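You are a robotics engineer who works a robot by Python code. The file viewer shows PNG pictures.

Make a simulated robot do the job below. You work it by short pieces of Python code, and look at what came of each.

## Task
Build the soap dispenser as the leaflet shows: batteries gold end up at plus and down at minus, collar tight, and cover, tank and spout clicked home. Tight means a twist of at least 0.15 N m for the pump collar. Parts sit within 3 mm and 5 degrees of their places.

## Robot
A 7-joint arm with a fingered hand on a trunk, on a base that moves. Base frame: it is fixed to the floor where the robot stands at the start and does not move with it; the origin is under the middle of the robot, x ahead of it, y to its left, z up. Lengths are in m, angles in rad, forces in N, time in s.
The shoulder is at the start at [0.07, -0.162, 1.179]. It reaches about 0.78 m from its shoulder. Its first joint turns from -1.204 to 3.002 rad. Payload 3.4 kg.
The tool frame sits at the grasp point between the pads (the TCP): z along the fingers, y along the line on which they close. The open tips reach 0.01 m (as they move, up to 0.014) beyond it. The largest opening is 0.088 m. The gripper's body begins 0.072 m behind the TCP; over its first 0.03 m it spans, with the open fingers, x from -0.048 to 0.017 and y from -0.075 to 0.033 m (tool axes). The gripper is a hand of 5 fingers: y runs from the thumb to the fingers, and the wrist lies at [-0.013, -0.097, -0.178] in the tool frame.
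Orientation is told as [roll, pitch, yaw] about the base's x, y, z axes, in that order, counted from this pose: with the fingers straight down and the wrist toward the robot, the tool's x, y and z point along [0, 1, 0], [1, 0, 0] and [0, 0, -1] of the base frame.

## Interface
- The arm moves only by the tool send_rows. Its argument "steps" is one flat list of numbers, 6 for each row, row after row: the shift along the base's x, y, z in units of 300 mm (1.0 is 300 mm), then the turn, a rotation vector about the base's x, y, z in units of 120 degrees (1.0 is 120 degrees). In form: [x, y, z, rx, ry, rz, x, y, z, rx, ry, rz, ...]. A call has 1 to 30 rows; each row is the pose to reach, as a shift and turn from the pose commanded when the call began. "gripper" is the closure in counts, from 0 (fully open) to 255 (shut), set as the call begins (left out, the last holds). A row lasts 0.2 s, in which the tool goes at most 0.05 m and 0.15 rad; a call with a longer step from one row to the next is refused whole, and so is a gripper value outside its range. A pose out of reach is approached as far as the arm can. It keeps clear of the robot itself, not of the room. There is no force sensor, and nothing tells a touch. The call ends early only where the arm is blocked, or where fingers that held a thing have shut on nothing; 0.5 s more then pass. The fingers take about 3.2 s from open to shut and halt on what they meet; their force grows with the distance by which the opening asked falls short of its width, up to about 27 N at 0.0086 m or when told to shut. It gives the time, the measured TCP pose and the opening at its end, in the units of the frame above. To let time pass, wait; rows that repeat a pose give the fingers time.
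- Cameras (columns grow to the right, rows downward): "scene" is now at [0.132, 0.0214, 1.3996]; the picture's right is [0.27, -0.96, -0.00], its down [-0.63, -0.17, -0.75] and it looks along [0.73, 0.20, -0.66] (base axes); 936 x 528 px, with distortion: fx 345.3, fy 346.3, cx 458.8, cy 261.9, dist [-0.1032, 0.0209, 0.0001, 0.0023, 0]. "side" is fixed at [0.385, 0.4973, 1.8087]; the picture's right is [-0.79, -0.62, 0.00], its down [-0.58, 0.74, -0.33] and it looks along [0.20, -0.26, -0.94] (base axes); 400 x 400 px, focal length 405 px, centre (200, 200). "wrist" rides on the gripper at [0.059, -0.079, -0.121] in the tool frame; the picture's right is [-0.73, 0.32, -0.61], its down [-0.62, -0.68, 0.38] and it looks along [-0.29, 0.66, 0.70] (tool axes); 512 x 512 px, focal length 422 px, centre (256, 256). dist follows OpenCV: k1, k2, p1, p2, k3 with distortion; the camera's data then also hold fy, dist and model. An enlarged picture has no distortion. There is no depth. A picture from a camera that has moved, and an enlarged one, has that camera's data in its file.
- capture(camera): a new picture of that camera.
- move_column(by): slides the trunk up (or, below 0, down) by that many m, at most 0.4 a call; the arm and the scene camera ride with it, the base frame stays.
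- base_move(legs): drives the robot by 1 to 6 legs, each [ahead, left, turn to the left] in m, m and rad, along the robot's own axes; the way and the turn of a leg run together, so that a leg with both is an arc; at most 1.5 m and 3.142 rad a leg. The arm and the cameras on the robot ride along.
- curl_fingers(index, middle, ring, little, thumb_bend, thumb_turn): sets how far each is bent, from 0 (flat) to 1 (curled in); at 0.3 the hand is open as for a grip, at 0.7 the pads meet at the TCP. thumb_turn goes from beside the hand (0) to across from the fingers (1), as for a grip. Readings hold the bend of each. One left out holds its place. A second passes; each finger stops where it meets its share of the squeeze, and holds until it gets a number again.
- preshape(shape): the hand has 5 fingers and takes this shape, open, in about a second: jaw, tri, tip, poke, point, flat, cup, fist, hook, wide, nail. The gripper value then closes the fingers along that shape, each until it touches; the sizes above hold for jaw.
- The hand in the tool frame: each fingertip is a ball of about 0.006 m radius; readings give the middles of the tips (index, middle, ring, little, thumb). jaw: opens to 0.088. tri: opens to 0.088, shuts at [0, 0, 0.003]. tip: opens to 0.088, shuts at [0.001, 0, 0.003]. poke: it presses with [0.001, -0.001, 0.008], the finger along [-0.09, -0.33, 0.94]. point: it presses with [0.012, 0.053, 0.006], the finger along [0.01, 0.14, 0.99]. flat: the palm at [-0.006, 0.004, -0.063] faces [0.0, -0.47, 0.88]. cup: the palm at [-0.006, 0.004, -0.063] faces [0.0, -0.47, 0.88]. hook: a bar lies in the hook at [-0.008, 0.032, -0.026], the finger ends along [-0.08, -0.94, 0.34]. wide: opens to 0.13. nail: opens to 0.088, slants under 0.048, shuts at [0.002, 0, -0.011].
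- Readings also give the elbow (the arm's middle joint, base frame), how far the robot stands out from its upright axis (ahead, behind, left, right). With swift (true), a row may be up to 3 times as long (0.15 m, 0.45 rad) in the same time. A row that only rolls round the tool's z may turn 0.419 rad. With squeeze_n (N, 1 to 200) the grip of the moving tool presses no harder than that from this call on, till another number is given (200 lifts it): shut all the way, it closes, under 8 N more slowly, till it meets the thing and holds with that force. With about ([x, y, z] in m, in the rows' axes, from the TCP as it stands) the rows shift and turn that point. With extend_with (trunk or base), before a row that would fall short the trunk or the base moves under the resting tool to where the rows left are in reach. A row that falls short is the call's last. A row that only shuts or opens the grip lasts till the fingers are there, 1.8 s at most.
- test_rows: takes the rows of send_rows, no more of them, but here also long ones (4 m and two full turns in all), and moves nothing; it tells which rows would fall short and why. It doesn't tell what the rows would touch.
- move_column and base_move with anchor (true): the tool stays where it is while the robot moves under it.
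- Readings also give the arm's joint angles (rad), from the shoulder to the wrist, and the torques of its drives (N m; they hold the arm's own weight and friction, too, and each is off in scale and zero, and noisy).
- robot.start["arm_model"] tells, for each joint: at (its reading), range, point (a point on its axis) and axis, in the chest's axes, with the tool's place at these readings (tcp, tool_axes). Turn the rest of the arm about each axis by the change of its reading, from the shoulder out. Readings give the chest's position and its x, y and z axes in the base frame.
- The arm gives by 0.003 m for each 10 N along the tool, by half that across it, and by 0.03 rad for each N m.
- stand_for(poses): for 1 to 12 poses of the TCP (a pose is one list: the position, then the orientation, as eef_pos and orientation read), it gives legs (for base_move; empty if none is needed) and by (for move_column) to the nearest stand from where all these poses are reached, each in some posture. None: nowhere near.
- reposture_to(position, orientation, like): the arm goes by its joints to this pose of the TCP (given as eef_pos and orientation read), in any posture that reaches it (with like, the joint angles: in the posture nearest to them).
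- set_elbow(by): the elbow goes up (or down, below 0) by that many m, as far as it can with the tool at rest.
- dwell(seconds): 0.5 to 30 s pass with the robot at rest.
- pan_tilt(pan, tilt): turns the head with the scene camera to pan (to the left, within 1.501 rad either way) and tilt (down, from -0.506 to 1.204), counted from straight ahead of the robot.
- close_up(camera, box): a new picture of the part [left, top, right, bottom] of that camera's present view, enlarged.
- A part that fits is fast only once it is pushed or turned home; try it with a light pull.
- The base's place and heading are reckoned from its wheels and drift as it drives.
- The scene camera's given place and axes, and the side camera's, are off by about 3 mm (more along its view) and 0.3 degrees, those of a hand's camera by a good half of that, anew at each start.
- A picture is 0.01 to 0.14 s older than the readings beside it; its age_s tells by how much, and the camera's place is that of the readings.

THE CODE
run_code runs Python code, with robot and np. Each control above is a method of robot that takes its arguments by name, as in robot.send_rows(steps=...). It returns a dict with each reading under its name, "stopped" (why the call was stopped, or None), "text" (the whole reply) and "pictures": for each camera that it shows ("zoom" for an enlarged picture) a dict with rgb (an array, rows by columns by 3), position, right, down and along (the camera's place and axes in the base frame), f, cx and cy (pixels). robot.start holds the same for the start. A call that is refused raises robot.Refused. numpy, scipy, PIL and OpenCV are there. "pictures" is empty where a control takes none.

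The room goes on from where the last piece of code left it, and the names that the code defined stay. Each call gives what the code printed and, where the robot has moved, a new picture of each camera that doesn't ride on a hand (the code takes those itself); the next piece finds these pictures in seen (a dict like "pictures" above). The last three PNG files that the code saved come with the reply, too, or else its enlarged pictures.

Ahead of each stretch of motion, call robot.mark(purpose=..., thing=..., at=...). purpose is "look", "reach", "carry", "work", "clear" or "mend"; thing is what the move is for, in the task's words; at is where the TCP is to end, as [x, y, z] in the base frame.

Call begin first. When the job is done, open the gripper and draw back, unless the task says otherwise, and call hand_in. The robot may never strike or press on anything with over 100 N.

Request:
begin()

```text
The code runs in /workdir/runs/start0.
time: 0.0
eef_pos: [0.3798, 0.0687, 1.1889]
orientation: [0.002, 0.0, 0.001]
gripper_width: 0.0877
shape: jaw
bend: [0.3, 0.3, 0.3, 0.3, 0.3, 0.97]
fingertips: [[0.005, 0.0492, 0.0014], [-0.0086, 0.0502, 0.0025], [-0.0226, 0.0504, -0.0009], [-0.0358, 0.0477, -0.0161], [-0.0003, -0.0497, 0.0017]]
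joint angles: [2.424, 0.225, -1.702, 2.002, -1.421, 1.41, -1.389]
joint torques: [7.3, 2.38, 3.68, -3.04, -0.43, 0.05, 0.03]
elbow: [0.2726, -0.2029, 1.4091]
trunk travel left (down, up): [-0.665, 0.275]
robot x, y, heading: [0.0021, 0.0015, -0.003]
stands out: [0.444, 0.261, 0.261, 0.263]
chest position: [-0.0002, -0.0005, 1.1784]
chest axes: [[1.0, 0.0, -0.0005], [0.0, 1.0, 0.0008], [0.0005, -0.0008, 1.0]]
head pan, tilt: [0.271, 0.716]
at 0 s; pictures: scene, side
```

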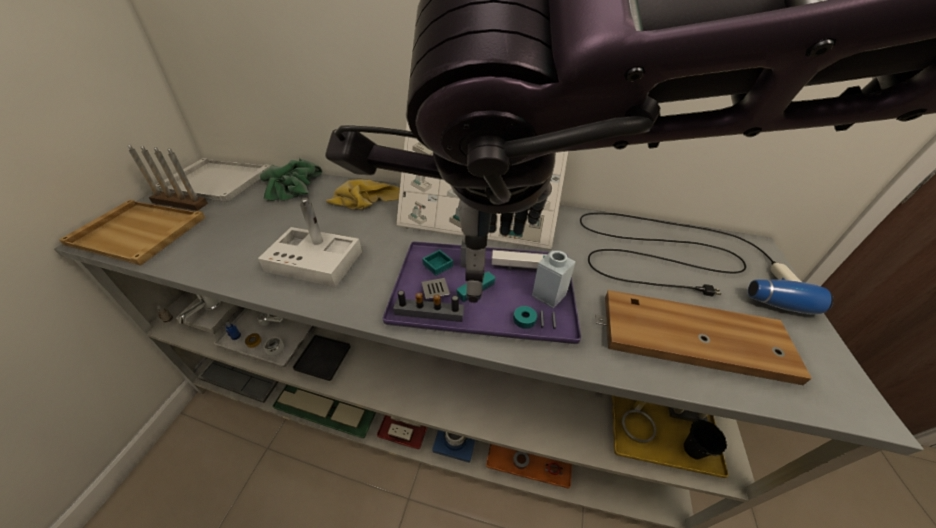

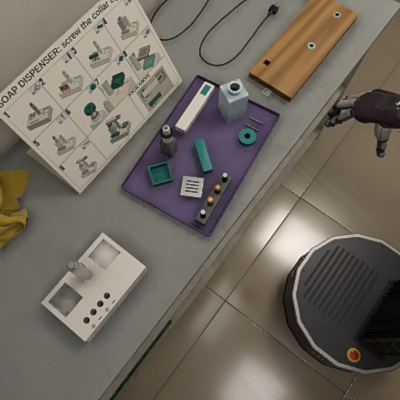

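```python
from PIL import Image
import json
print(robot.start.keys())
print(robot.start['arm_model'])
def sv(p,name,scale=1):
    im=Image.fromarray(np.asarray(p['rgb']).astype(np.uint8))
    if scale!=1: im=im.resize((int(im.width*scale),int(im.height*scale)),Image.LANCZOS)
    im.save(name)
r=robot.close_up(camera='side',box=[0,0,200,200])
print(r.keys(), r['text'])
p=r['pictures']['zoom']; print({k:v for k,v in p.items() if k!='rgb'}, p['rgb'].shape)
sv(p,'a.png')
r=robot.close_up(camera='side',box=[110,70,280,240]); sv(r['pictures']['zoom'],'b.png')
r=robot.close_up(camera='side',box=[30,225,155,350]); sv(r['pictures']['zoom'],'c.png')
```

```text
dict_keys(['stopped', 'text', 'time', 'eef_pos', 'orientation', 'gripper_width', 'shape', 'bend', 'fingertips', 'joint angles', 'joint torques', 'elbow', 'trunk travel left (down, up)', 'robot x, y, heading', 'stands out', 'chest position', 'chest axes', 'head pan, tilt', 'pictures', 'arm_model'])
{'at': [2.42356, 0.22515, -1.70222, 2.00259, -1.42087, 1.40988, -1.38981], 'range': [[-1.15192, 2.96706], [-0.40143, 2.56563], [-2.56563, 2.56563], [0.03491, 2.51327], [-2.86234, 2.86234], [-1.41372, 1.41372], [-3.00197, 3.00197]], 'point': [[0.0694, -0.0942, 0.0001], [0.0694, -0.1607, 0.0002], [0.1288, -0.1814, 0.0682], [0.2744, -0.202, 0.2294], [0.29, -0.1151, 0.2297], [0.2818, 0.0573, 0.188], [0.3149, 0.0573, 0.1441]], 'axis': [[0.0, -1.0, 0.0008], [0.7534, -0.0005, -0.6575], [0.6409, -0.2227, 0.7346], [-0.7277, 0.1282, 0.6738], [-0.0464, 0.9709, -0.2349], [-0.7853, -0.1808, -0.5921], [0.602, 0.0005, -0.7985]], 'slides': [False, False, False, False, False, False, False], 'tcp': [0.3787, 0.07, 0.0102], 'tool_axes': [[-0.0009, 1.0, 0.0], [1.0, 0.0009, 0.0002], [0.0002, 0.0, -1.0]]}
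dict_keys(['stopped', 'text', '2.00 times; it has an f, cx and cy of its own', 'pictures']) 2.00 times; it has an f, cx and cy of its own
{'position': array([0.385 , 0.4973, 1.8087]), 'right': array([-0.7879, -0.6158,  0.    ]), 'down': array([-0.5808,  0.743 , -0.3326]), 'along': array([ 0.2048, -0.262 , -0.9431]), 'f': 809.1, 'cx': 400.0, 'cy': 400.0, 'age_s': 0.131} (400, 400, 3)
at 0 s; pictures: a.png, b.png, c.png
```

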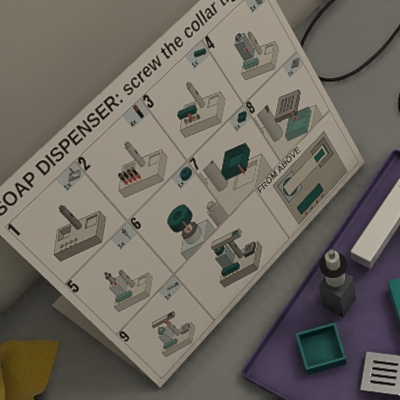

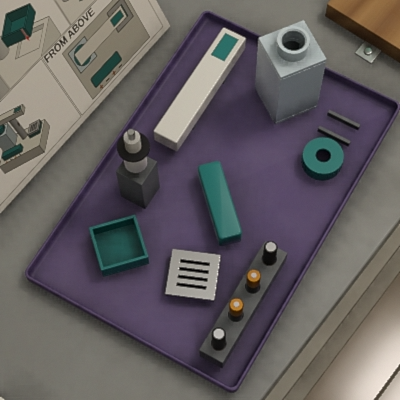

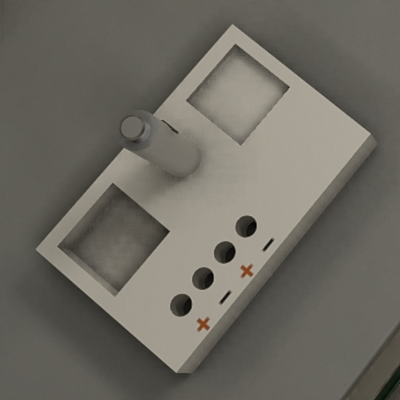

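```python
import cv2
def mosaic(cam,box,tile,scale=6):
    l,t,r_,b=box
    W=int((r_-l)*scale);H=int((b-t)*scale)
    out=np.zeros((H+tile*scale,W+tile*scale,3),np.uint8)
    for y in range(t,b,tile):
        for x in range(l,r_,tile):
            p=robot.close_up(camera=cam,box=[x,y,x+tile,y+tile])['pictures']['zoom']
            im=cv2.resize(np.asarray(p['rgb']).astype(np.uint8),(tile*scale,tile*scale),interpolation=cv2.INTER_CUBIC)
            out[(y-t)*scale:(y-t+tile)*scale,(x-l)*scale:(x-l+tile)*scale]=im
    return out[:H,:W]
M=mosaic('side',[0,0,198,198],66)
Image.fromarray(M).save('leaf.png')
```

```text
at 0 s; pictures: leaf.png
```

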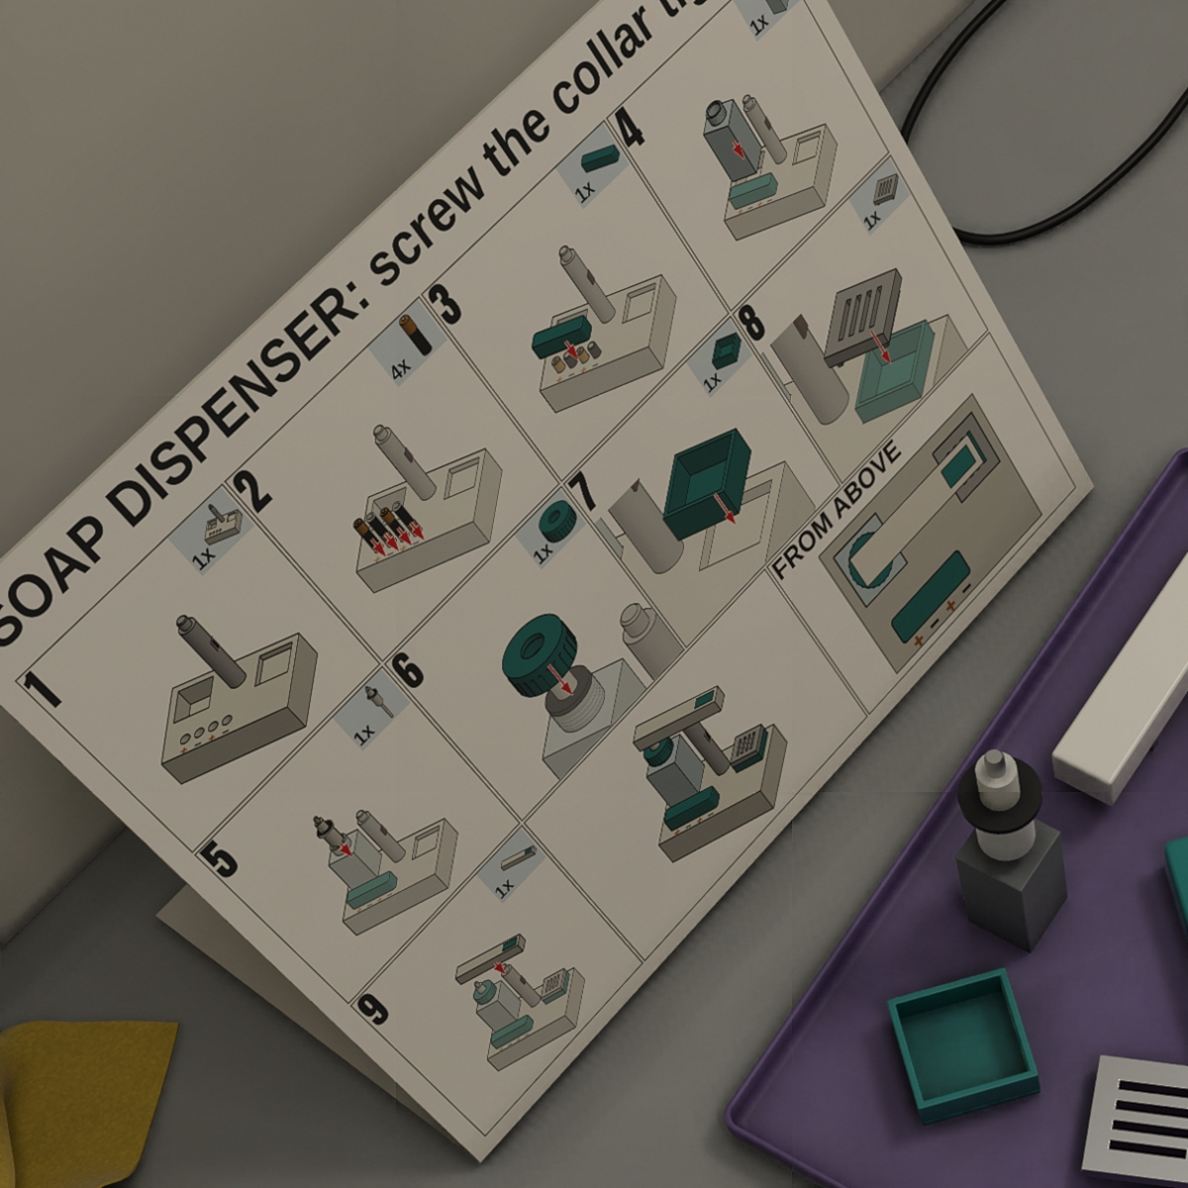

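```python
src=np.float32([[17,682],[487,1137],[1077,487],[772,-18]])
dst=np.float32([[20,120],[20,1320],[1920,1320],[1920,120]])
Hh=cv2.getPerspectiveTransform(src,dst)
R_=cv2.warpPerspective(M,Hh,(1940,1340),flags=cv2.INTER_CUBIC)
Image.fromarray(np.clip(R_*1.45,0,255).astype(np.uint8)).save('leaf.png')
T=mosaic('side',[110,66,286,242],44,7)
Image.fromarray(np.clip(T*1.4,0,255).astype(np.uint8)).save('tray.png')
B=mosaic('side',[30,225,162,357],44,8)
Image.fromarray(np.clip(B*1.3,0,255).astype(np.uint8)).save('base.png')
```

```text
at 0 s; pictures: leaf.png, tray.png, base.png
```

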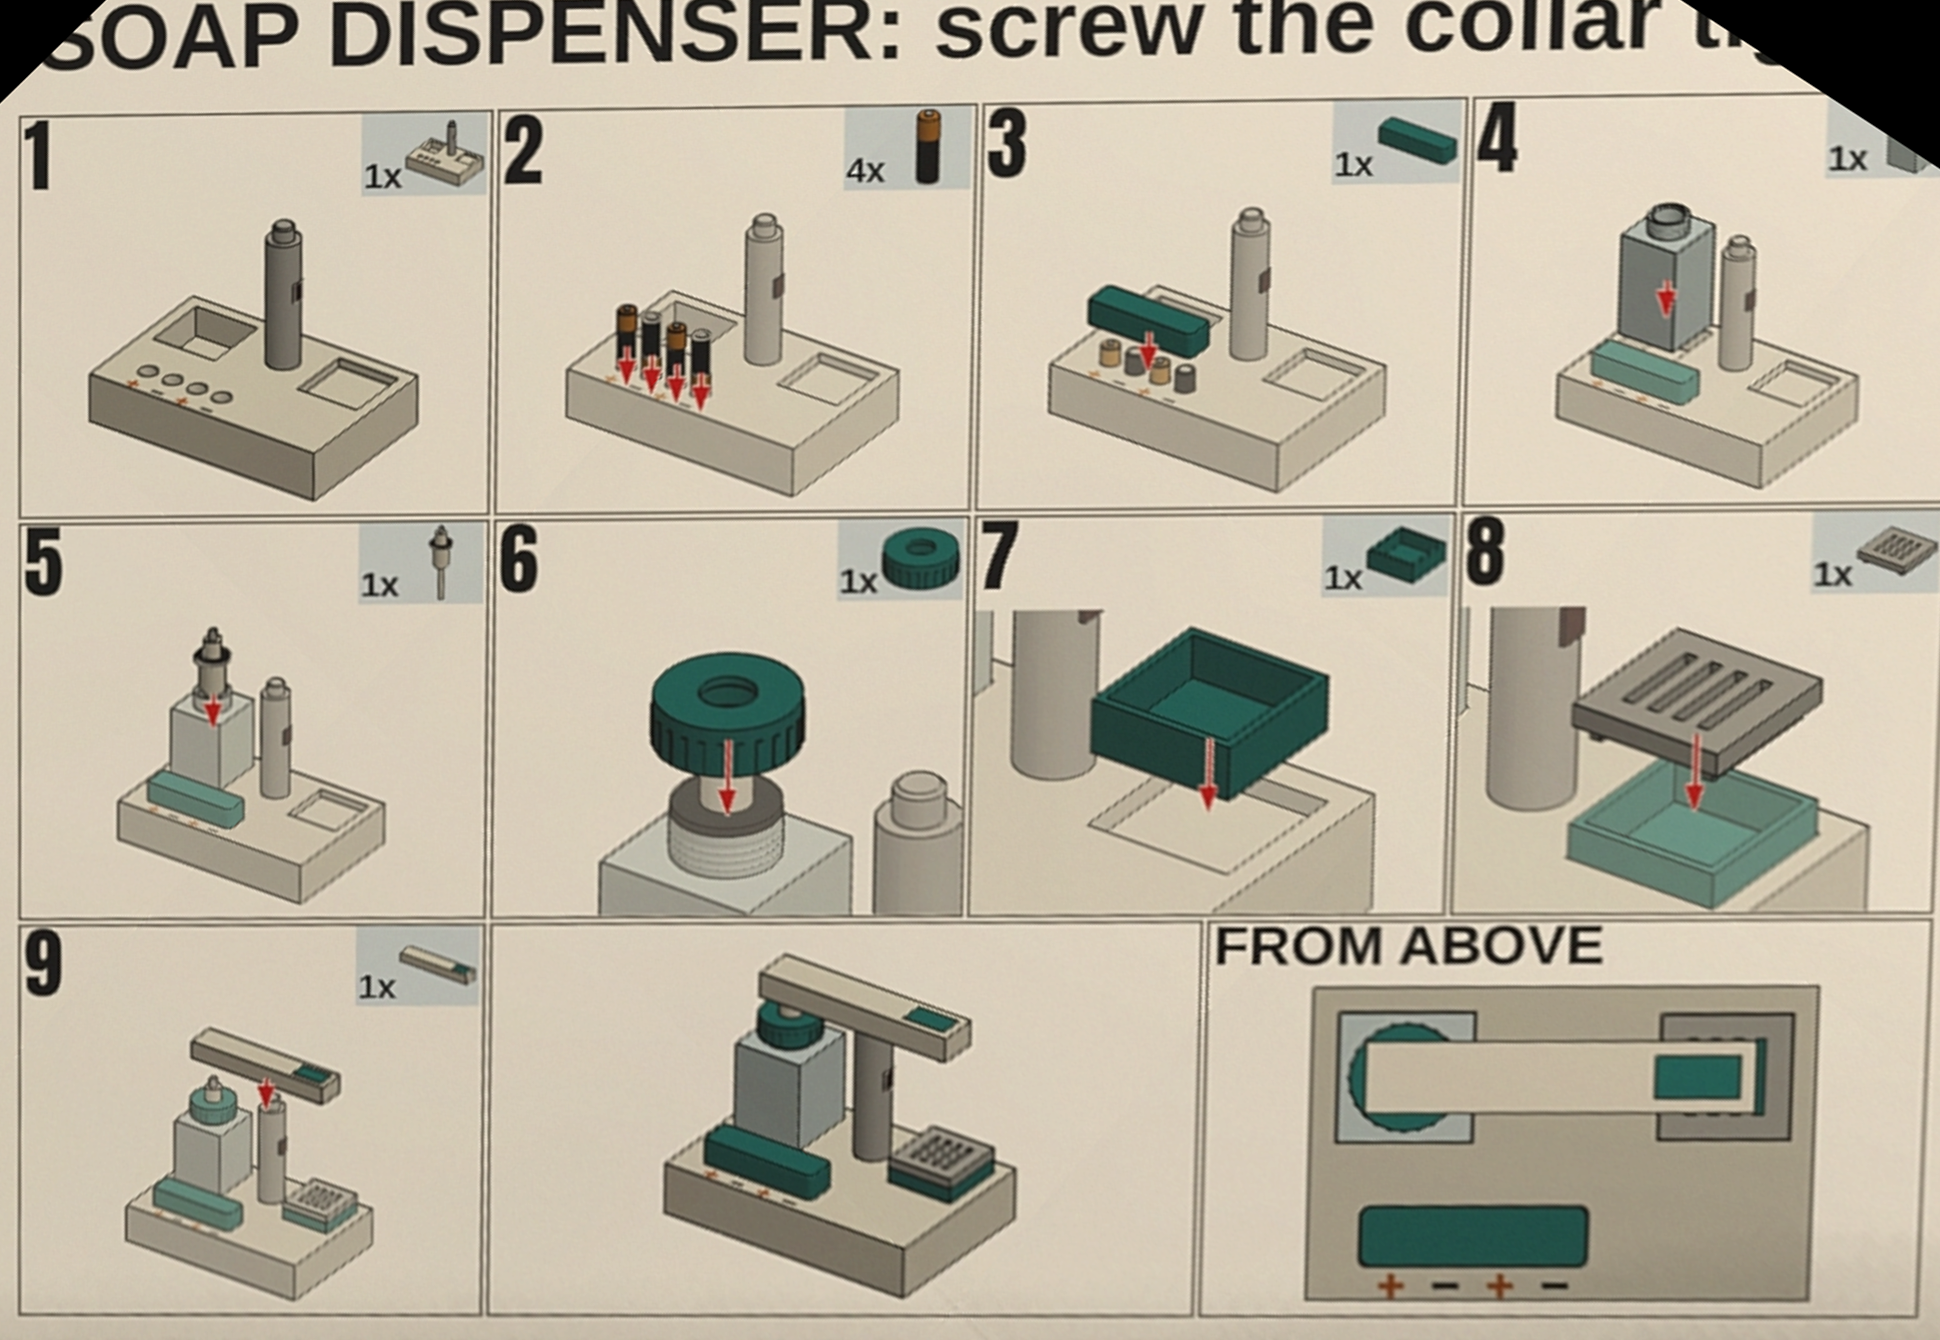

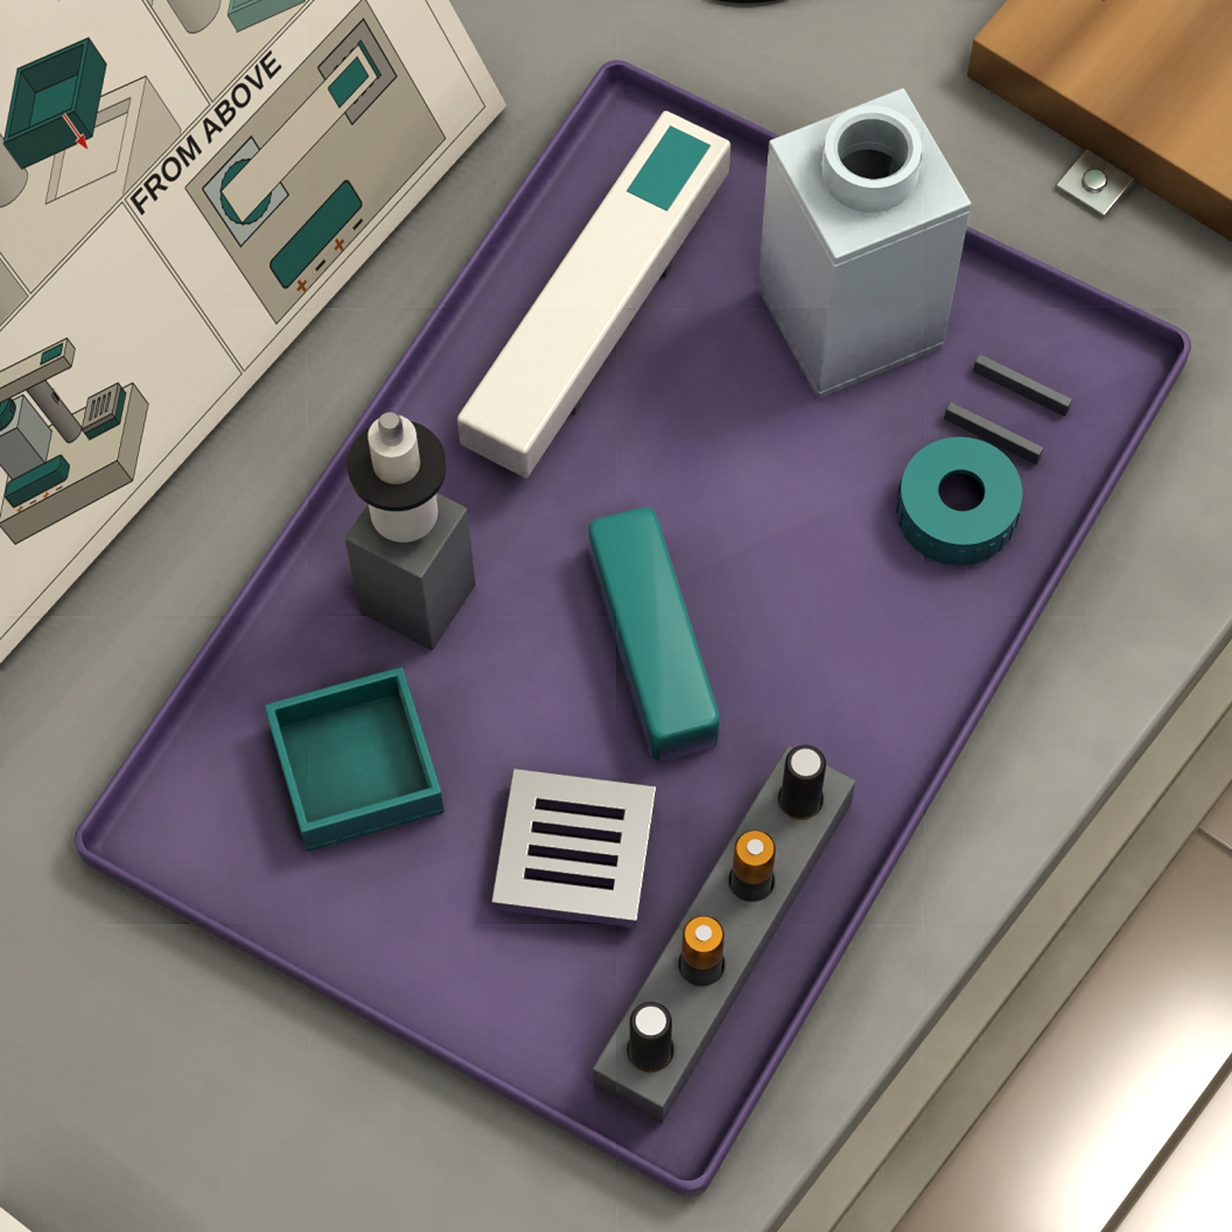

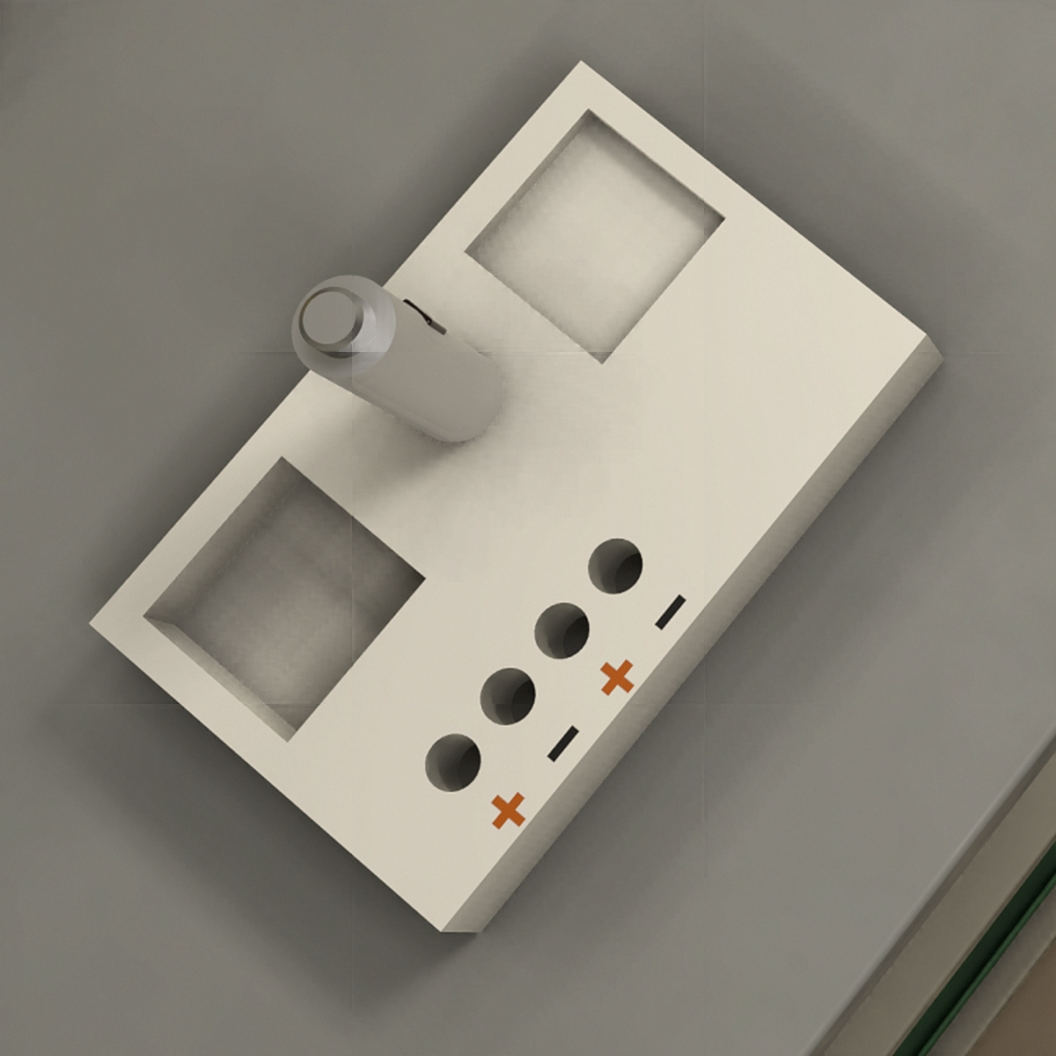

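```python
def zoom(cam,box):
    return robot.close_up(camera=cam,box=[float(b) for b in box])['pictures']['zoom']
def meta(p): return {k:v for k,v in p.items() if k!='rgb'}
print(meta(robot.start['pictures']['scene'])); print(meta(robot.start['pictures']['side']))
zb=zoom('scene',[235,190,391,290]); print(meta(zb),zb['rgb'].shape)
zt1=zoom('scene',[375,235,531,335]); print(meta(zt1),zt1['rgb'].shape)
zt2=zoom('scene',[460,240,616,345]); print(meta(zt2),zt2['rgb'].shape)
def svb(p,name,scale=1,g=1.3):
    im=Image.fromarray(np.clip(np.asarray(p['rgb'])*g,0,255).astype(np.uint8))
    if scale!=1: im=im.resize((int(im.width*scale),int(im.height*scale)),Image.LANCZOS)
    im.save(name)
svb(zb,'a.png',1.5);svb(zt1,'b.png',1.5);svb(zt2,'c.png',1.5)
```

```text
{'position': array([0.132 , 0.0214, 1.3996]), 'right': array([ 2.668e-01, -9.638e-01, -9.000e-04]), 'down': array([-0.6328, -0.1745, -0.7544]), 'along': array([ 0.7269,  0.2018, -0.6564]), 'f': 345.3, 'cx': 458.8, 'cy': 261.9, 'fy': 346.3, 'dist': array([-1.032e-01,  2.090e-02,  1.000e-04,  2.300e-03,  0.000e+00]), 'model': 'radial', 'age_s': 0.118}
{'position': array([0.385 , 0.4973, 1.8087]), 'right': array([-0.7879, -0.6158,  0.    ]), 'down': array([-0.5808,  0.743 , -0.3326]), 'along': array([ 0.2048, -0.262 , -0.9431]), 'f': 404.6, 'cx': 200.0, 'cy': 200.0, 'age_s': 0.131}
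{'position': array([0.132 , 0.0214, 1.3996]), 'right': array([ 2.668e-01, -9.638e-01, -9.000e-04]), 'down': array([-0.6328, -0.1745, -0.7544]), 'along': array([ 0.7269,  0.2018, -0.6564]), 'f': 1730.0, 'cx': 1230.5, 'cy': 378.5, 'age_s': 0.118} (526, 936, 3)
{'position': array([0.132 , 0.0214, 1.3996]), 'right': array([ 2.668e-01, -9.638e-01, -9.000e-04]), 'down': array([-0.6328, -0.1745, -0.7544]), 'along': array([ 0.7269,  0.2018, -0.6564]), 'f': 1801.1, 'cx': 499.6, 'cy': 140.8, 'age_s': 0.118} (526, 936, 3)
{'position': array([0.132 , 0.0214, 1.3996]), 'right': array([ 2.668e-01, -9.638e-01, -9.000e-04]), 'down': array([-0.6328, -0.1745, -0.7544]), 'along': array([ 0.7269,  0.2018, -0.6564]), 'f': 1692.1, 'cx': 70.7, 'cy': 109.2, 'age_s': 0.118} (526, 936, 3)
at 0 s; pictures: a.png, b.png, c.png
```

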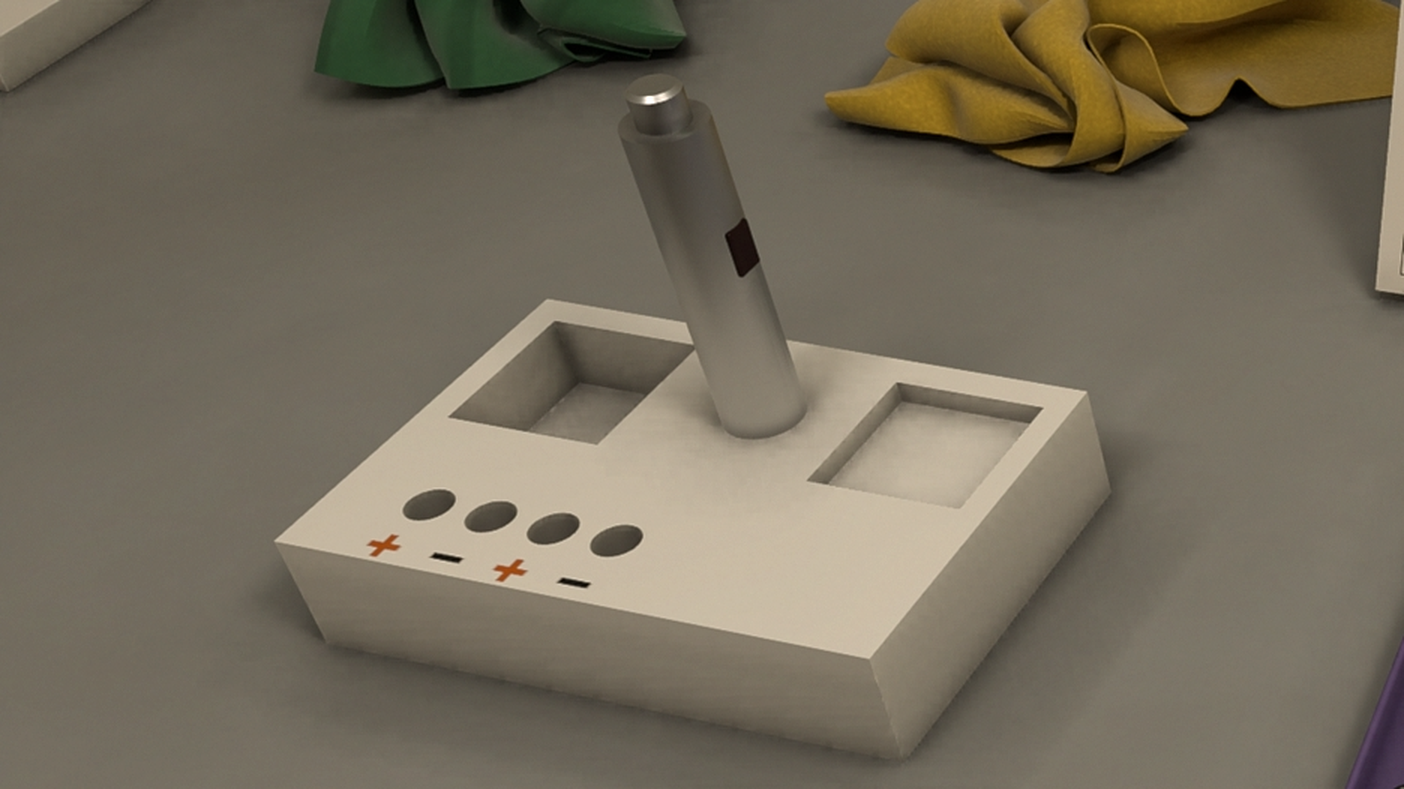

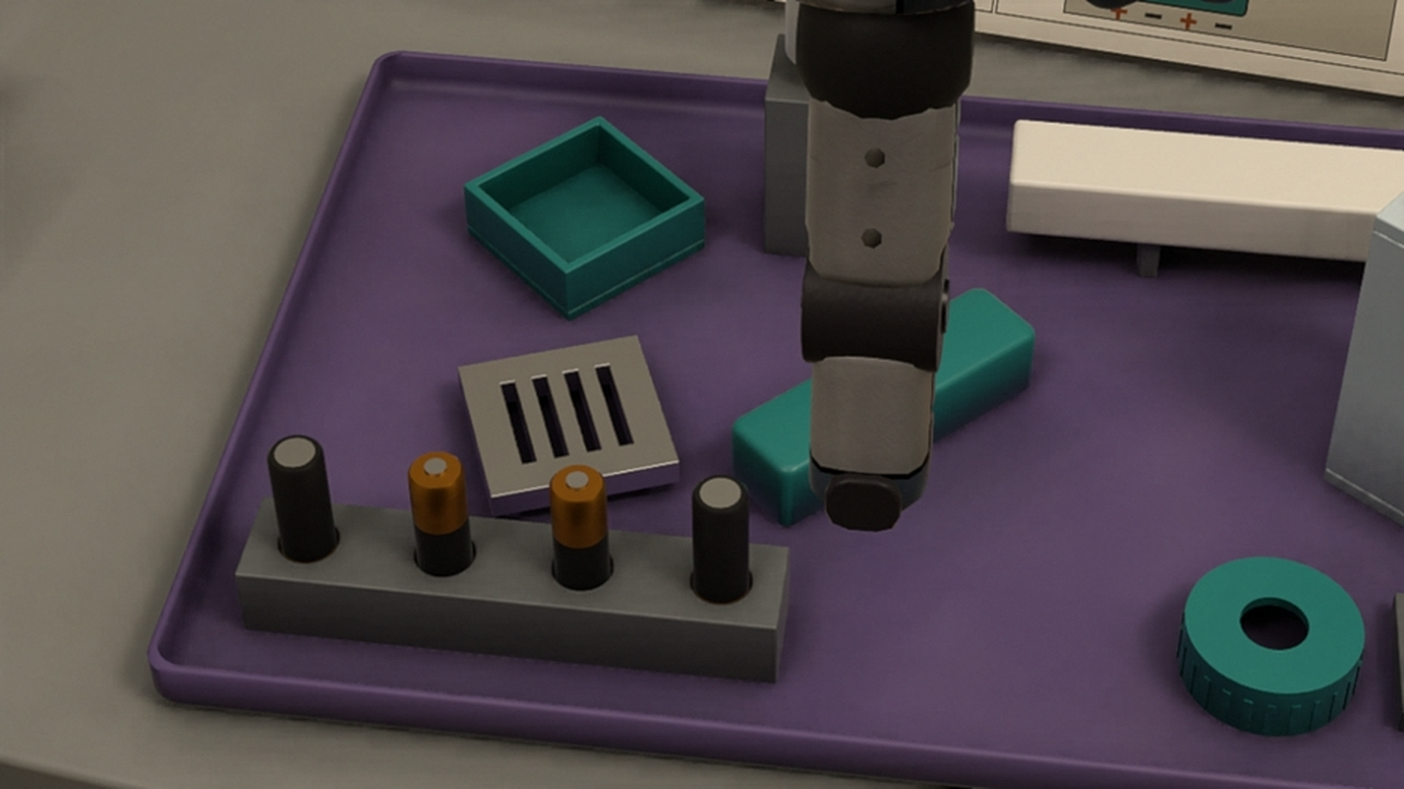

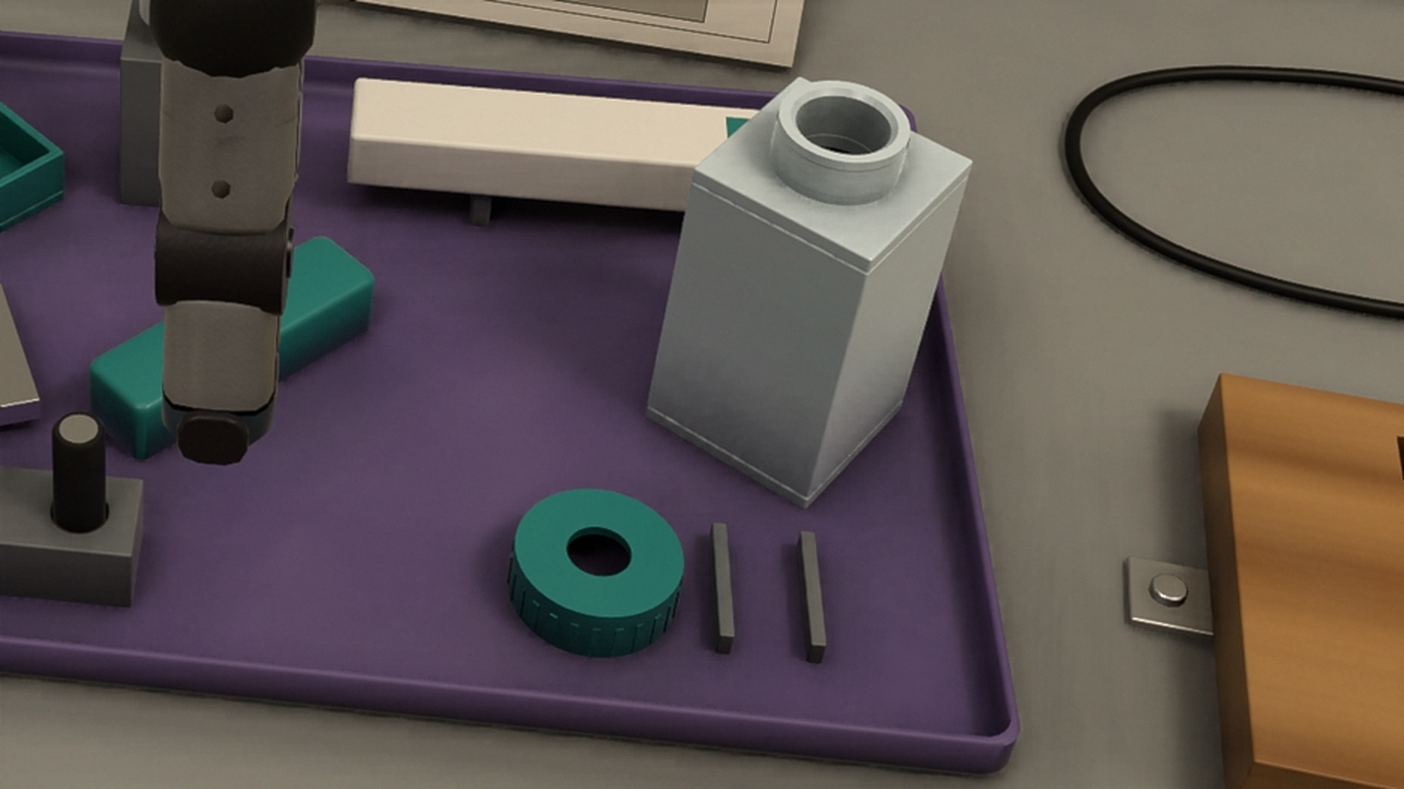

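```python
from scipy.spatial.transform import Rotation as Rot
np.set_printoptions(precision=4,suppress=True,linewidth=160)
def cam(p,scale=1,off=(0,0)):
    return dict(P=np.array(p['position'],float),R=np.array([p['right'],p['down'],p['along']],float),f=p['f']*scale,cx=(p['cx']-off[0])*scale,cy=(p['cy']-off[1])*scale)
def ray(c,uv):
    d=c['R'].T@np.array([(uv[0]-c['cx'])/c['f'],(uv[1]-c['cy'])/c['f'],1.]); return d/np.linalg.norm(d)
def proj(c,X):
    X=np.asarray(X,float); q=(X-c['P'])@c['R'].T
    return np.stack([c['cx']+c['f']*q[...,0]/q[...,2],c['cy']+c['f']*q[...,1]/q[...,2]],-1)
def onz(c,uv,z):
    d=ray(c,uv); return c['P']+d*(z-c['P'][2])/d[2]
def tri(obs):
    A=np.zeros((3,3));b=np.zeros(3)
    for c,uv in obs:
        d=ray(c,uv);Mx=np.eye(3)-np.outer(d,d);A+=Mx;b+=Mx@c['P']
    X=np.linalg.solve(A,b)
    res=[np.linalg.norm(np.cross(X-c['P'],ray(c,uv))) for c,uv in obs]
    return X,max(res)
sp=robot.start['pictures']['side']
cT=cam(sp,7,(110,66)); cB=cam(sp,8,(30,225))
ca=cam(zb,1.5);cb=cam(zt1,1.5);cc=cam(zt2,1.5)
pts0={
'base_FL':[(cB,(442,931)),(ca,(275,541))],
'base_FR':[(cB,(926,334)),(ca,(870,658))],
'base_BR':[(cB,(581,60)),(ca,(1087,392))],
'base_BL':[(cB,(89,623)),(ca,(548,299))],
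'base_FRbot':[(cB,(944,359)),(ca,(903,760))],
'base_FLbot':[(cB,(479,932)),(ca,(328,644))],
'h1':[(cB,(453,762.5)),(ca,(429,504.5))],
'h2':[(cB,(508,696)),(ca,(490.5,516.5))],
'h3':[(cB,(562,630.5)),(ca,(553,528.5))],
'h4':[(cB,(615.5,566)),(ca,(616.5,540.5))],
'tk_FL':[(cB,(288,742)),(ca,(448,416))],
'tk_FR':[(cB,(426,578)),(ca,(598,444))],
'tk_BL':[(cB,(143,616)),(ca,(555,321))],
'dp_FL':[(cB,(602,364)),(ca,(807,481))],
'dp_FR':[(cB,(726,218)),(ca,(962,508))],
'dp_BR':[(cB,(588,109)),(ca,(1044,407))],
'dp_BL':[(cB,(464,252)),(ca,(897,382))],
'post':[(cB,(329,317)),(ca,(654,87))],
'b1':[(cT,(650,1020)),(cb,(294,452))],
'b2':[(cT,(703.5,933)),(cb,(435,465))],
'b3':[(cT,(755,847)),(cb,(577,479))],
'b4':[(cT,(805.5,763)),(cb,(720,492))],
'rackFL':[(cT,(663,1104)),(cb,(237,572))],
'rackFR':[(cT,(855,781)),(cb,(780,626))],
'rackFRb':[(cT,(851,798)),(cb,(776,680))],
'gr1':[(cT,(514,769)),(cb,(459,367))],
'gr2':[(cT,(656,787)),(cb,(638,337))],
'gr3':[(cT,(637,920)),(cb,(678,461))],
'gr4':[(cT,(492,902)),(cb,(491,497))],
'dt1':[(cT,(266,705)),(cb,(600,117))],
'dt2':[(cT,(403,668)),(cb,(704,198))],
'dt3':[(cT,(441,792)),(cb,(568,273))],
'dt4':[(cT,(302,831)),(cb,(464,185))],
'tank1':[(cT,(769,141)),(cc,(801,77))],
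'tank2':[(cT,(904,89)),(cc,(972,161))],
'tank3':[(cT,(970,204)),(cc,(868,261))],
'tank4':[(cT,(834,257)),(cc,(694,169))],
'tank4b':[(cT,(820,394)),(cc,(647,416))],
'tank3b':[(cT,(944,347)),(cc,(806,506))],
'neck':[(cT,(873,146)),(cc,(843,122))],
'collar':[(cT,(961.5,490)),(cc,(599,551))],
'sp_FL':[(cT,(527,453)),(cc,(351,139))],
'sp_BL':[(cT,(459,417)),(cc,(356,79))],
}
X0={}
for k,o in pts0.items():
    X,e=tri(o);X0[k]=X;print(k,X,round(e*1000,1))
```

```text
base_FL [0.5832 0.6462 0.8859] 2.3
base_FR [0.5856 0.4432 0.8852] 2.4
base_BR [0.7184 0.4441 0.8845] 2.4
base_BL [0.7166 0.6476 0.8848] 2.5
base_FRbot [0.5853 0.4434 0.8436] 2.2
base_FLbot [0.5839 0.6471 0.8424] 2.1
h1 [0.6109 0.6126 0.8857] 2.2
h2 [0.611  0.5904 0.8856] 2.2
h3 [0.6113 0.5683 0.8855] 2.2
h4 [0.6115 0.5461 0.8854] 2.3
tk_FL [0.6504 0.6363 0.8859] 2.5
tk_FR [0.6511 0.581  0.8854] 2.5
tk_BL [0.7061 0.637  0.8849] 2.4
dp_FL [0.6529 0.5066 0.8848] 2.4
dp_FR [0.6535 0.453  0.8849] 2.8
dp_BR [0.7069 0.4537 0.8847] 2.7
dp_BL [0.7064 0.5071 0.8846] 2.6
post [0.6797 0.5383 1.0059] 2.5
b1 [0.5604 0.2626 0.9016] 2.3
b2 [0.5653 0.2265 0.9016] 2.6
b3 [0.5706 0.1905 0.9012] 2.6
b4 [0.5757 0.1546 0.9013] 2.8
rackFL [0.5444 0.2756 0.8694] 2.2
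rackFR [0.5648 0.1363 0.8677] 3.2
rackFRb [0.5648 0.1361 0.8476] 1.9
gr1 [0.6413 0.2302 0.8833] 20.0
gr2 [0.613  0.1918 0.9074] 7.6
gr3 [0.6151 0.2    0.8425] 26.7
gr4 [0.6498 0.2421 0.8039] 4.4
dt1 [0.7513 0.244  0.8658] 2.6
dt2 [0.7215 0.2018 0.8665] 3.0
dt3 [0.6798 0.231  0.8655] 2.8
dt4 [0.7091 0.2737 0.8658] 2.5
tank1 [ 0.7227 -0.0168  0.9433] 3.2
tank2 [ 0.6971 -0.0641  0.9441] 3.1
tank3 [ 0.6498 -0.0391  0.9436] 2.7
tank4 [0.6752 0.0082 0.9432] 2.7
tank4b [0.6747 0.0071 0.8466] 2.2
tank3b [ 0.6495 -0.0398  0.8476] 3.2
neck [ 0.686  -0.0279  0.9591] 2.7
collar [0.6039 0.015  0.8628] 2.8
sp_FL [0.7351 0.1112 0.8814] 2.5
sp_BL [0.7641 0.1153 0.8821] 2.4
at 0 s; pictures: none, as the robot has not moved
```

```python
r=robot.capture(camera='wrist'); pw0=r['pictures']['wrist']; print(meta(pw0)); svb(pw0,'a.png',2,1.2)
H1=mosaic('side',[320,80,400,160],40,10); Image.fromarray(np.clip(H1*1.5,0,255).astype(np.uint8)).save('b.png')
z=zoom('scene',[330,110,650,310]); svb(z,'c.png',1.5,1.6)
```

```text
{'position': array([0.3019, 0.1267, 1.3082]), 'right': array([ 0.3245, -0.7263,  0.6061]), 'down': array([-0.6813, -0.6239, -0.3829]), 'along': array([ 0.6562, -0.2887, -0.6972]), 'f': 421.7, 'cx': 256.0, 'cy': 256.0, 'age_s': 0.135}
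at 0 s; pictures: a.png, b.png, c.png
```

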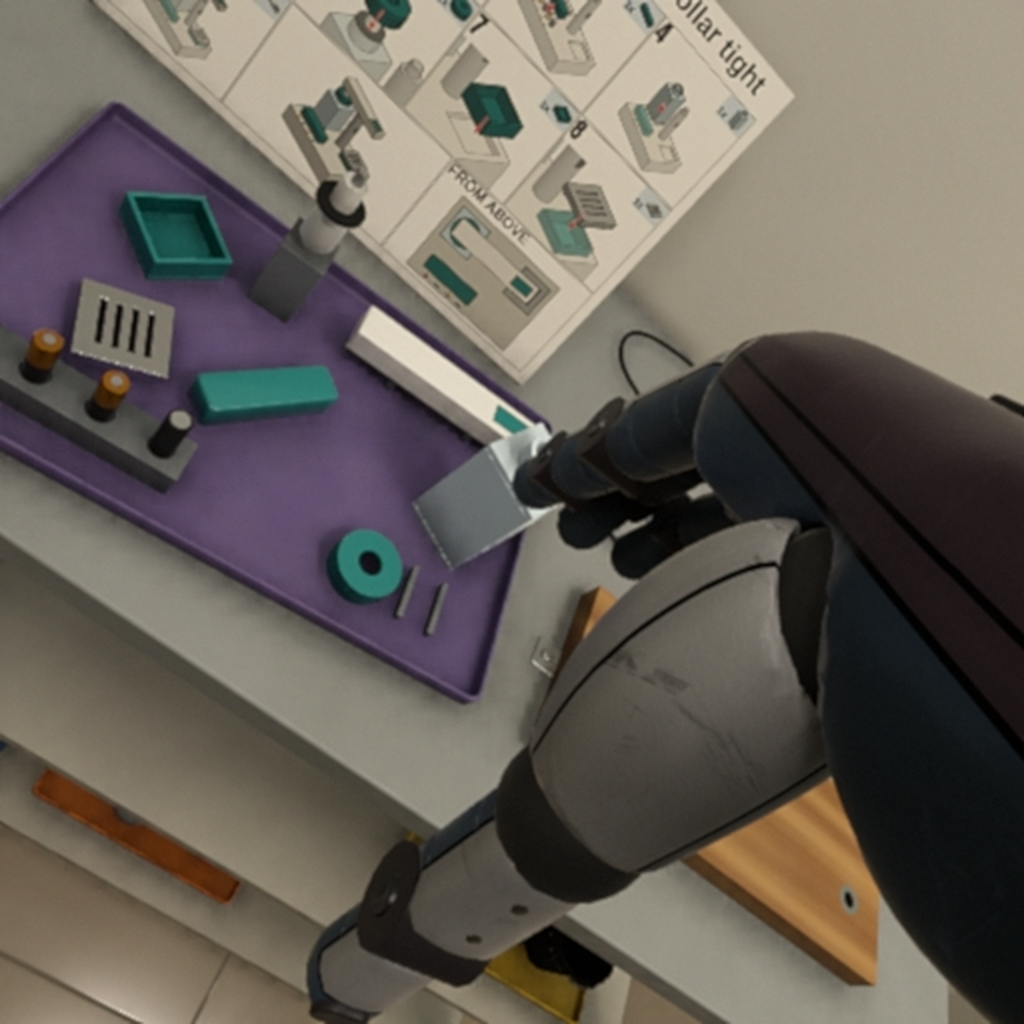

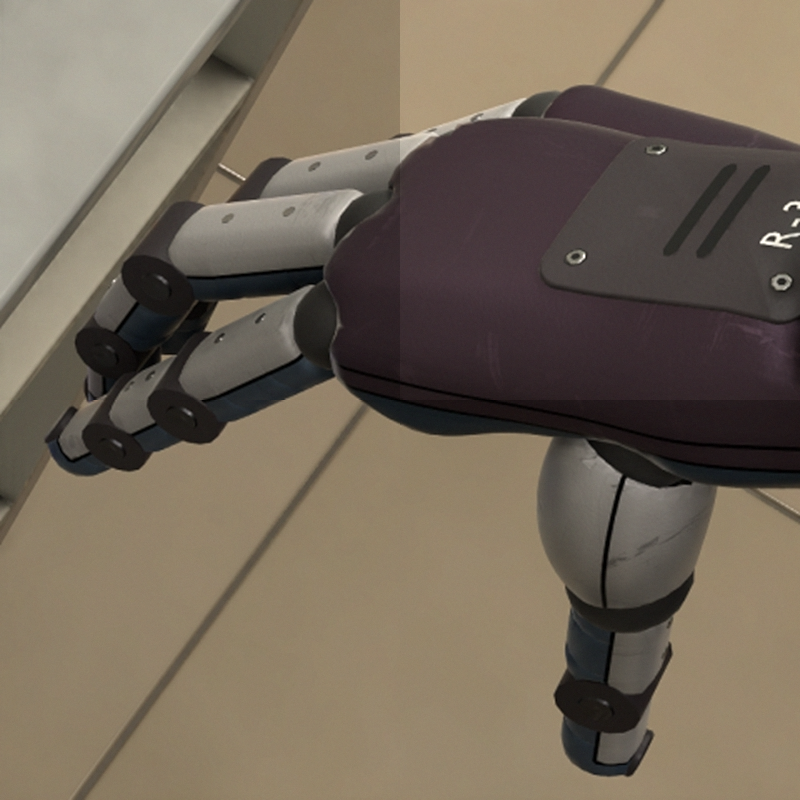

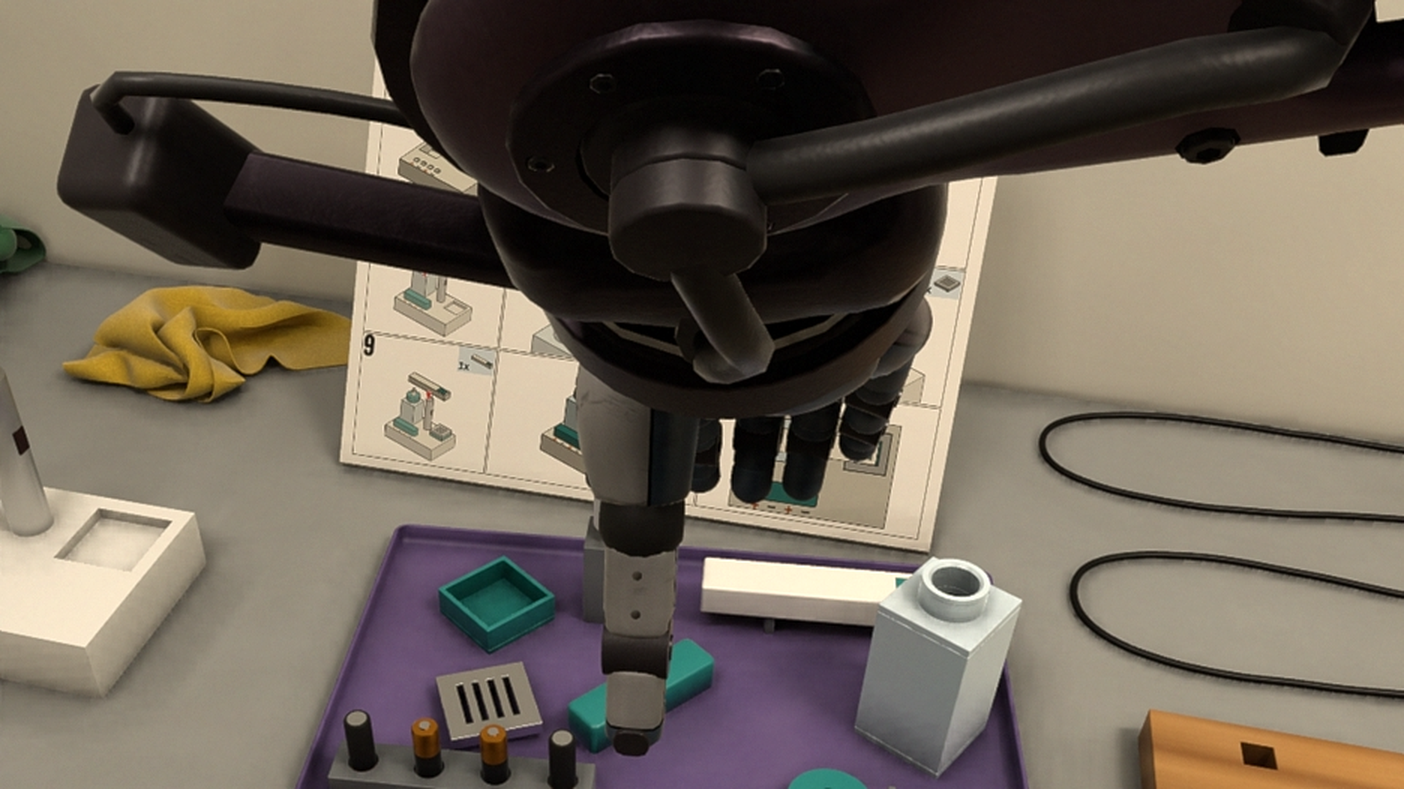

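```python
def hires(camname,box,tile,scale):
    """stitched enlarged picture for distortion-free cameras; returns view dict with img and camera"""
    l,t,r_,b=box
    nx=int(np.ceil((r_-l)/tile));ny=int(np.ceil((b-t)/tile))
    ts=int(round(tile*scale))
    out=np.zeros((ny*ts,nx*ts,3),np.uint8); c=None
    for j in range(ny):
        for i in range(nx):
            x=l+i*tile;y=t+j*tile
            p=zoom(camname,[x,y,x+tile,y+tile])
            im=np.asarray(p['rgb']).astype(np.uint8)
            if c is None: c=cam(p,ts/im.shape[1])
            out[j*ts:(j+1)*ts,i*ts:(i+1)*ts]=cv2.resize(im,(ts,ts),interpolation=cv2.INTER_CUBIC)
    c['img']=out
    return c
def show(c,name,g=1.3,pts=None,lines=None,crop=None,sc=1):
    im=np.clip(c['img']*float(g),0,255).astype(np.uint8).copy()
    off=np.zeros(2)
    if crop is not None:
        im=im[crop[1]:crop[3],crop[0]:crop[2]].copy(); off=np.array(crop[:2])
    if sc!=1: im=cv2.resize(im,None,fx=sc,fy=sc,interpolation=cv2.INTER_CUBIC)
    if pts is not None:
        for q in np.atleast_2d((proj(c,np.array(pts))-off)*sc-0.5):
            cv2.circle(im,(int(q[0]*16),int(q[1]*16)),2*16,(255,0,0),-1,cv2.LINE_AA,4)
    if lines is not None:
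        for L in lines:
            q=((proj(c,np.array(L))-off)*sc-0.5)*16
            cv2.polylines(im,[q.astype(np.int32)],False,(255,0,0),1,cv2.LINE_AA,4)
    Image.fromarray(im).save(name)
W0=hires('wrist',[0,40,320,360],80,5); show(W0,'a.png')
cT['img']=T; cB['img']=B
AM=robot.start['arm_model']
q0=np.array(AM['at']);QL=np.array(AM['range']);AP=np.array(AM['point']);AX=np.array(AM['axis']);AX/=np.linalg.norm(AX,axis=1)[:,None]
TCP0=np.array(AM['tcp']);TA0=np.array(AM['tool_axes']).T
def rodr(a,t):
    K=np.array([[0,-a[2],a[1]],[a[2],0,-a[0]],[-a[1],a[0],0]]);return np.eye(3)+np.sin(t)*K+(1-np.cos(t))*K@K
def fk(q):
    R=np.eye(3);t=np.zeros(3);ps=[];ax=[]
    for i in range(7):
        ps.append(R@AP[i]+t);ax.append(R@AX[i])
        Ri=rodr(AX[i],q[i]-q0[i]);ti=AP[i]-Ri@AP[i]
        t=R@ti+t;R=R@Ri
    p=R@TCP0+t;Rt=R@TA0
    ps=np.array(ps);ax=np.array(ax)
    J=np.vstack([np.cross(ax,p-ps).T,ax.T])
    return p,Rt,J,ps
RD=np.array([[0,1,0],[1,0,0],[0,0,-1.]]).T
def Rrpy(r,p,y): return Rot.from_euler('xyz',[r,p,y]).as_matrix()@RD
def ik(p,R,qi,it=80,marg=0.03):
    q=qi.copy();lo=QL[:,0]+marg;hi=QL[:,1]-marg;q=np.clip(q,lo,hi)
    for k in range(it):
        pp,Rt,J,_=fk(q)
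        e=np.r_[p-pp,0.3*Rot.from_matrix(R@Rt.T).as_rotvec()]
        if np.linalg.norm(e)<3e-4:break
        Jw=J.copy();Jw[3:]*=0.3
        free=np.ones(7,bool)
        for _ in range(3):
            Jf=Jw*free
            dq=Jf.T@np.linalg.solve(Jf@Jf.T+3e-4*np.eye(6),e)
            bad=((q<=lo+1e-6)&(dq<0))|((q>=hi-1e-6)&(dq>0))
            if not bad.any():break
            free&=~bad
        m=np.abs(dq).max()
        if m>0.3:dq*=0.3/m
        q=np.clip(q+dq,lo,hi)
    return q,np.linalg.norm(e)
print(fk(q0)[0], fk(np.zeros(7))[0], fk(np.zeros(7))[3])
print(onz(cB,(820,1056),0.843),onz(cB,(1056,735),0.843),onz(cT,(760,1232),0.843),onz(cT,(1232,650),0.843))
cM=cam(sp,6,(0,0))
print('leaflet',onz(cM,(481,1162),0.843),onz(cM,(1093,490),0.843),onz(cM,(156,916),0.843))
```

```text
[0.3787 0.07   0.0102] [ 0.0403 -0.1487 -0.7703] [[ 0.0694 -0.0942  0.0001]
 [ 0.0694 -0.1607  0.0001]
 [ 0.0694 -0.1608 -0.0925]
 [ 0.0981 -0.161  -0.3088]
 [ 0.0697 -0.1611 -0.3924]
 [ 0.0698 -0.1612 -0.57  ]
 [ 0.0698 -0.1612 -0.625 ]]
[0.4849 0.6135 0.843 ] [0.4882 0.507  0.843 ] [0.492  0.2868 0.843 ] [ 0.4874 -0.0002  0.843 ]
leaflet [0.8455 0.4034 0.843 ] [ 0.8524 -0.0189  0.843 ] [1.0382 0.4075 0.843 ]
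at 0 s; pictures: a.png
```

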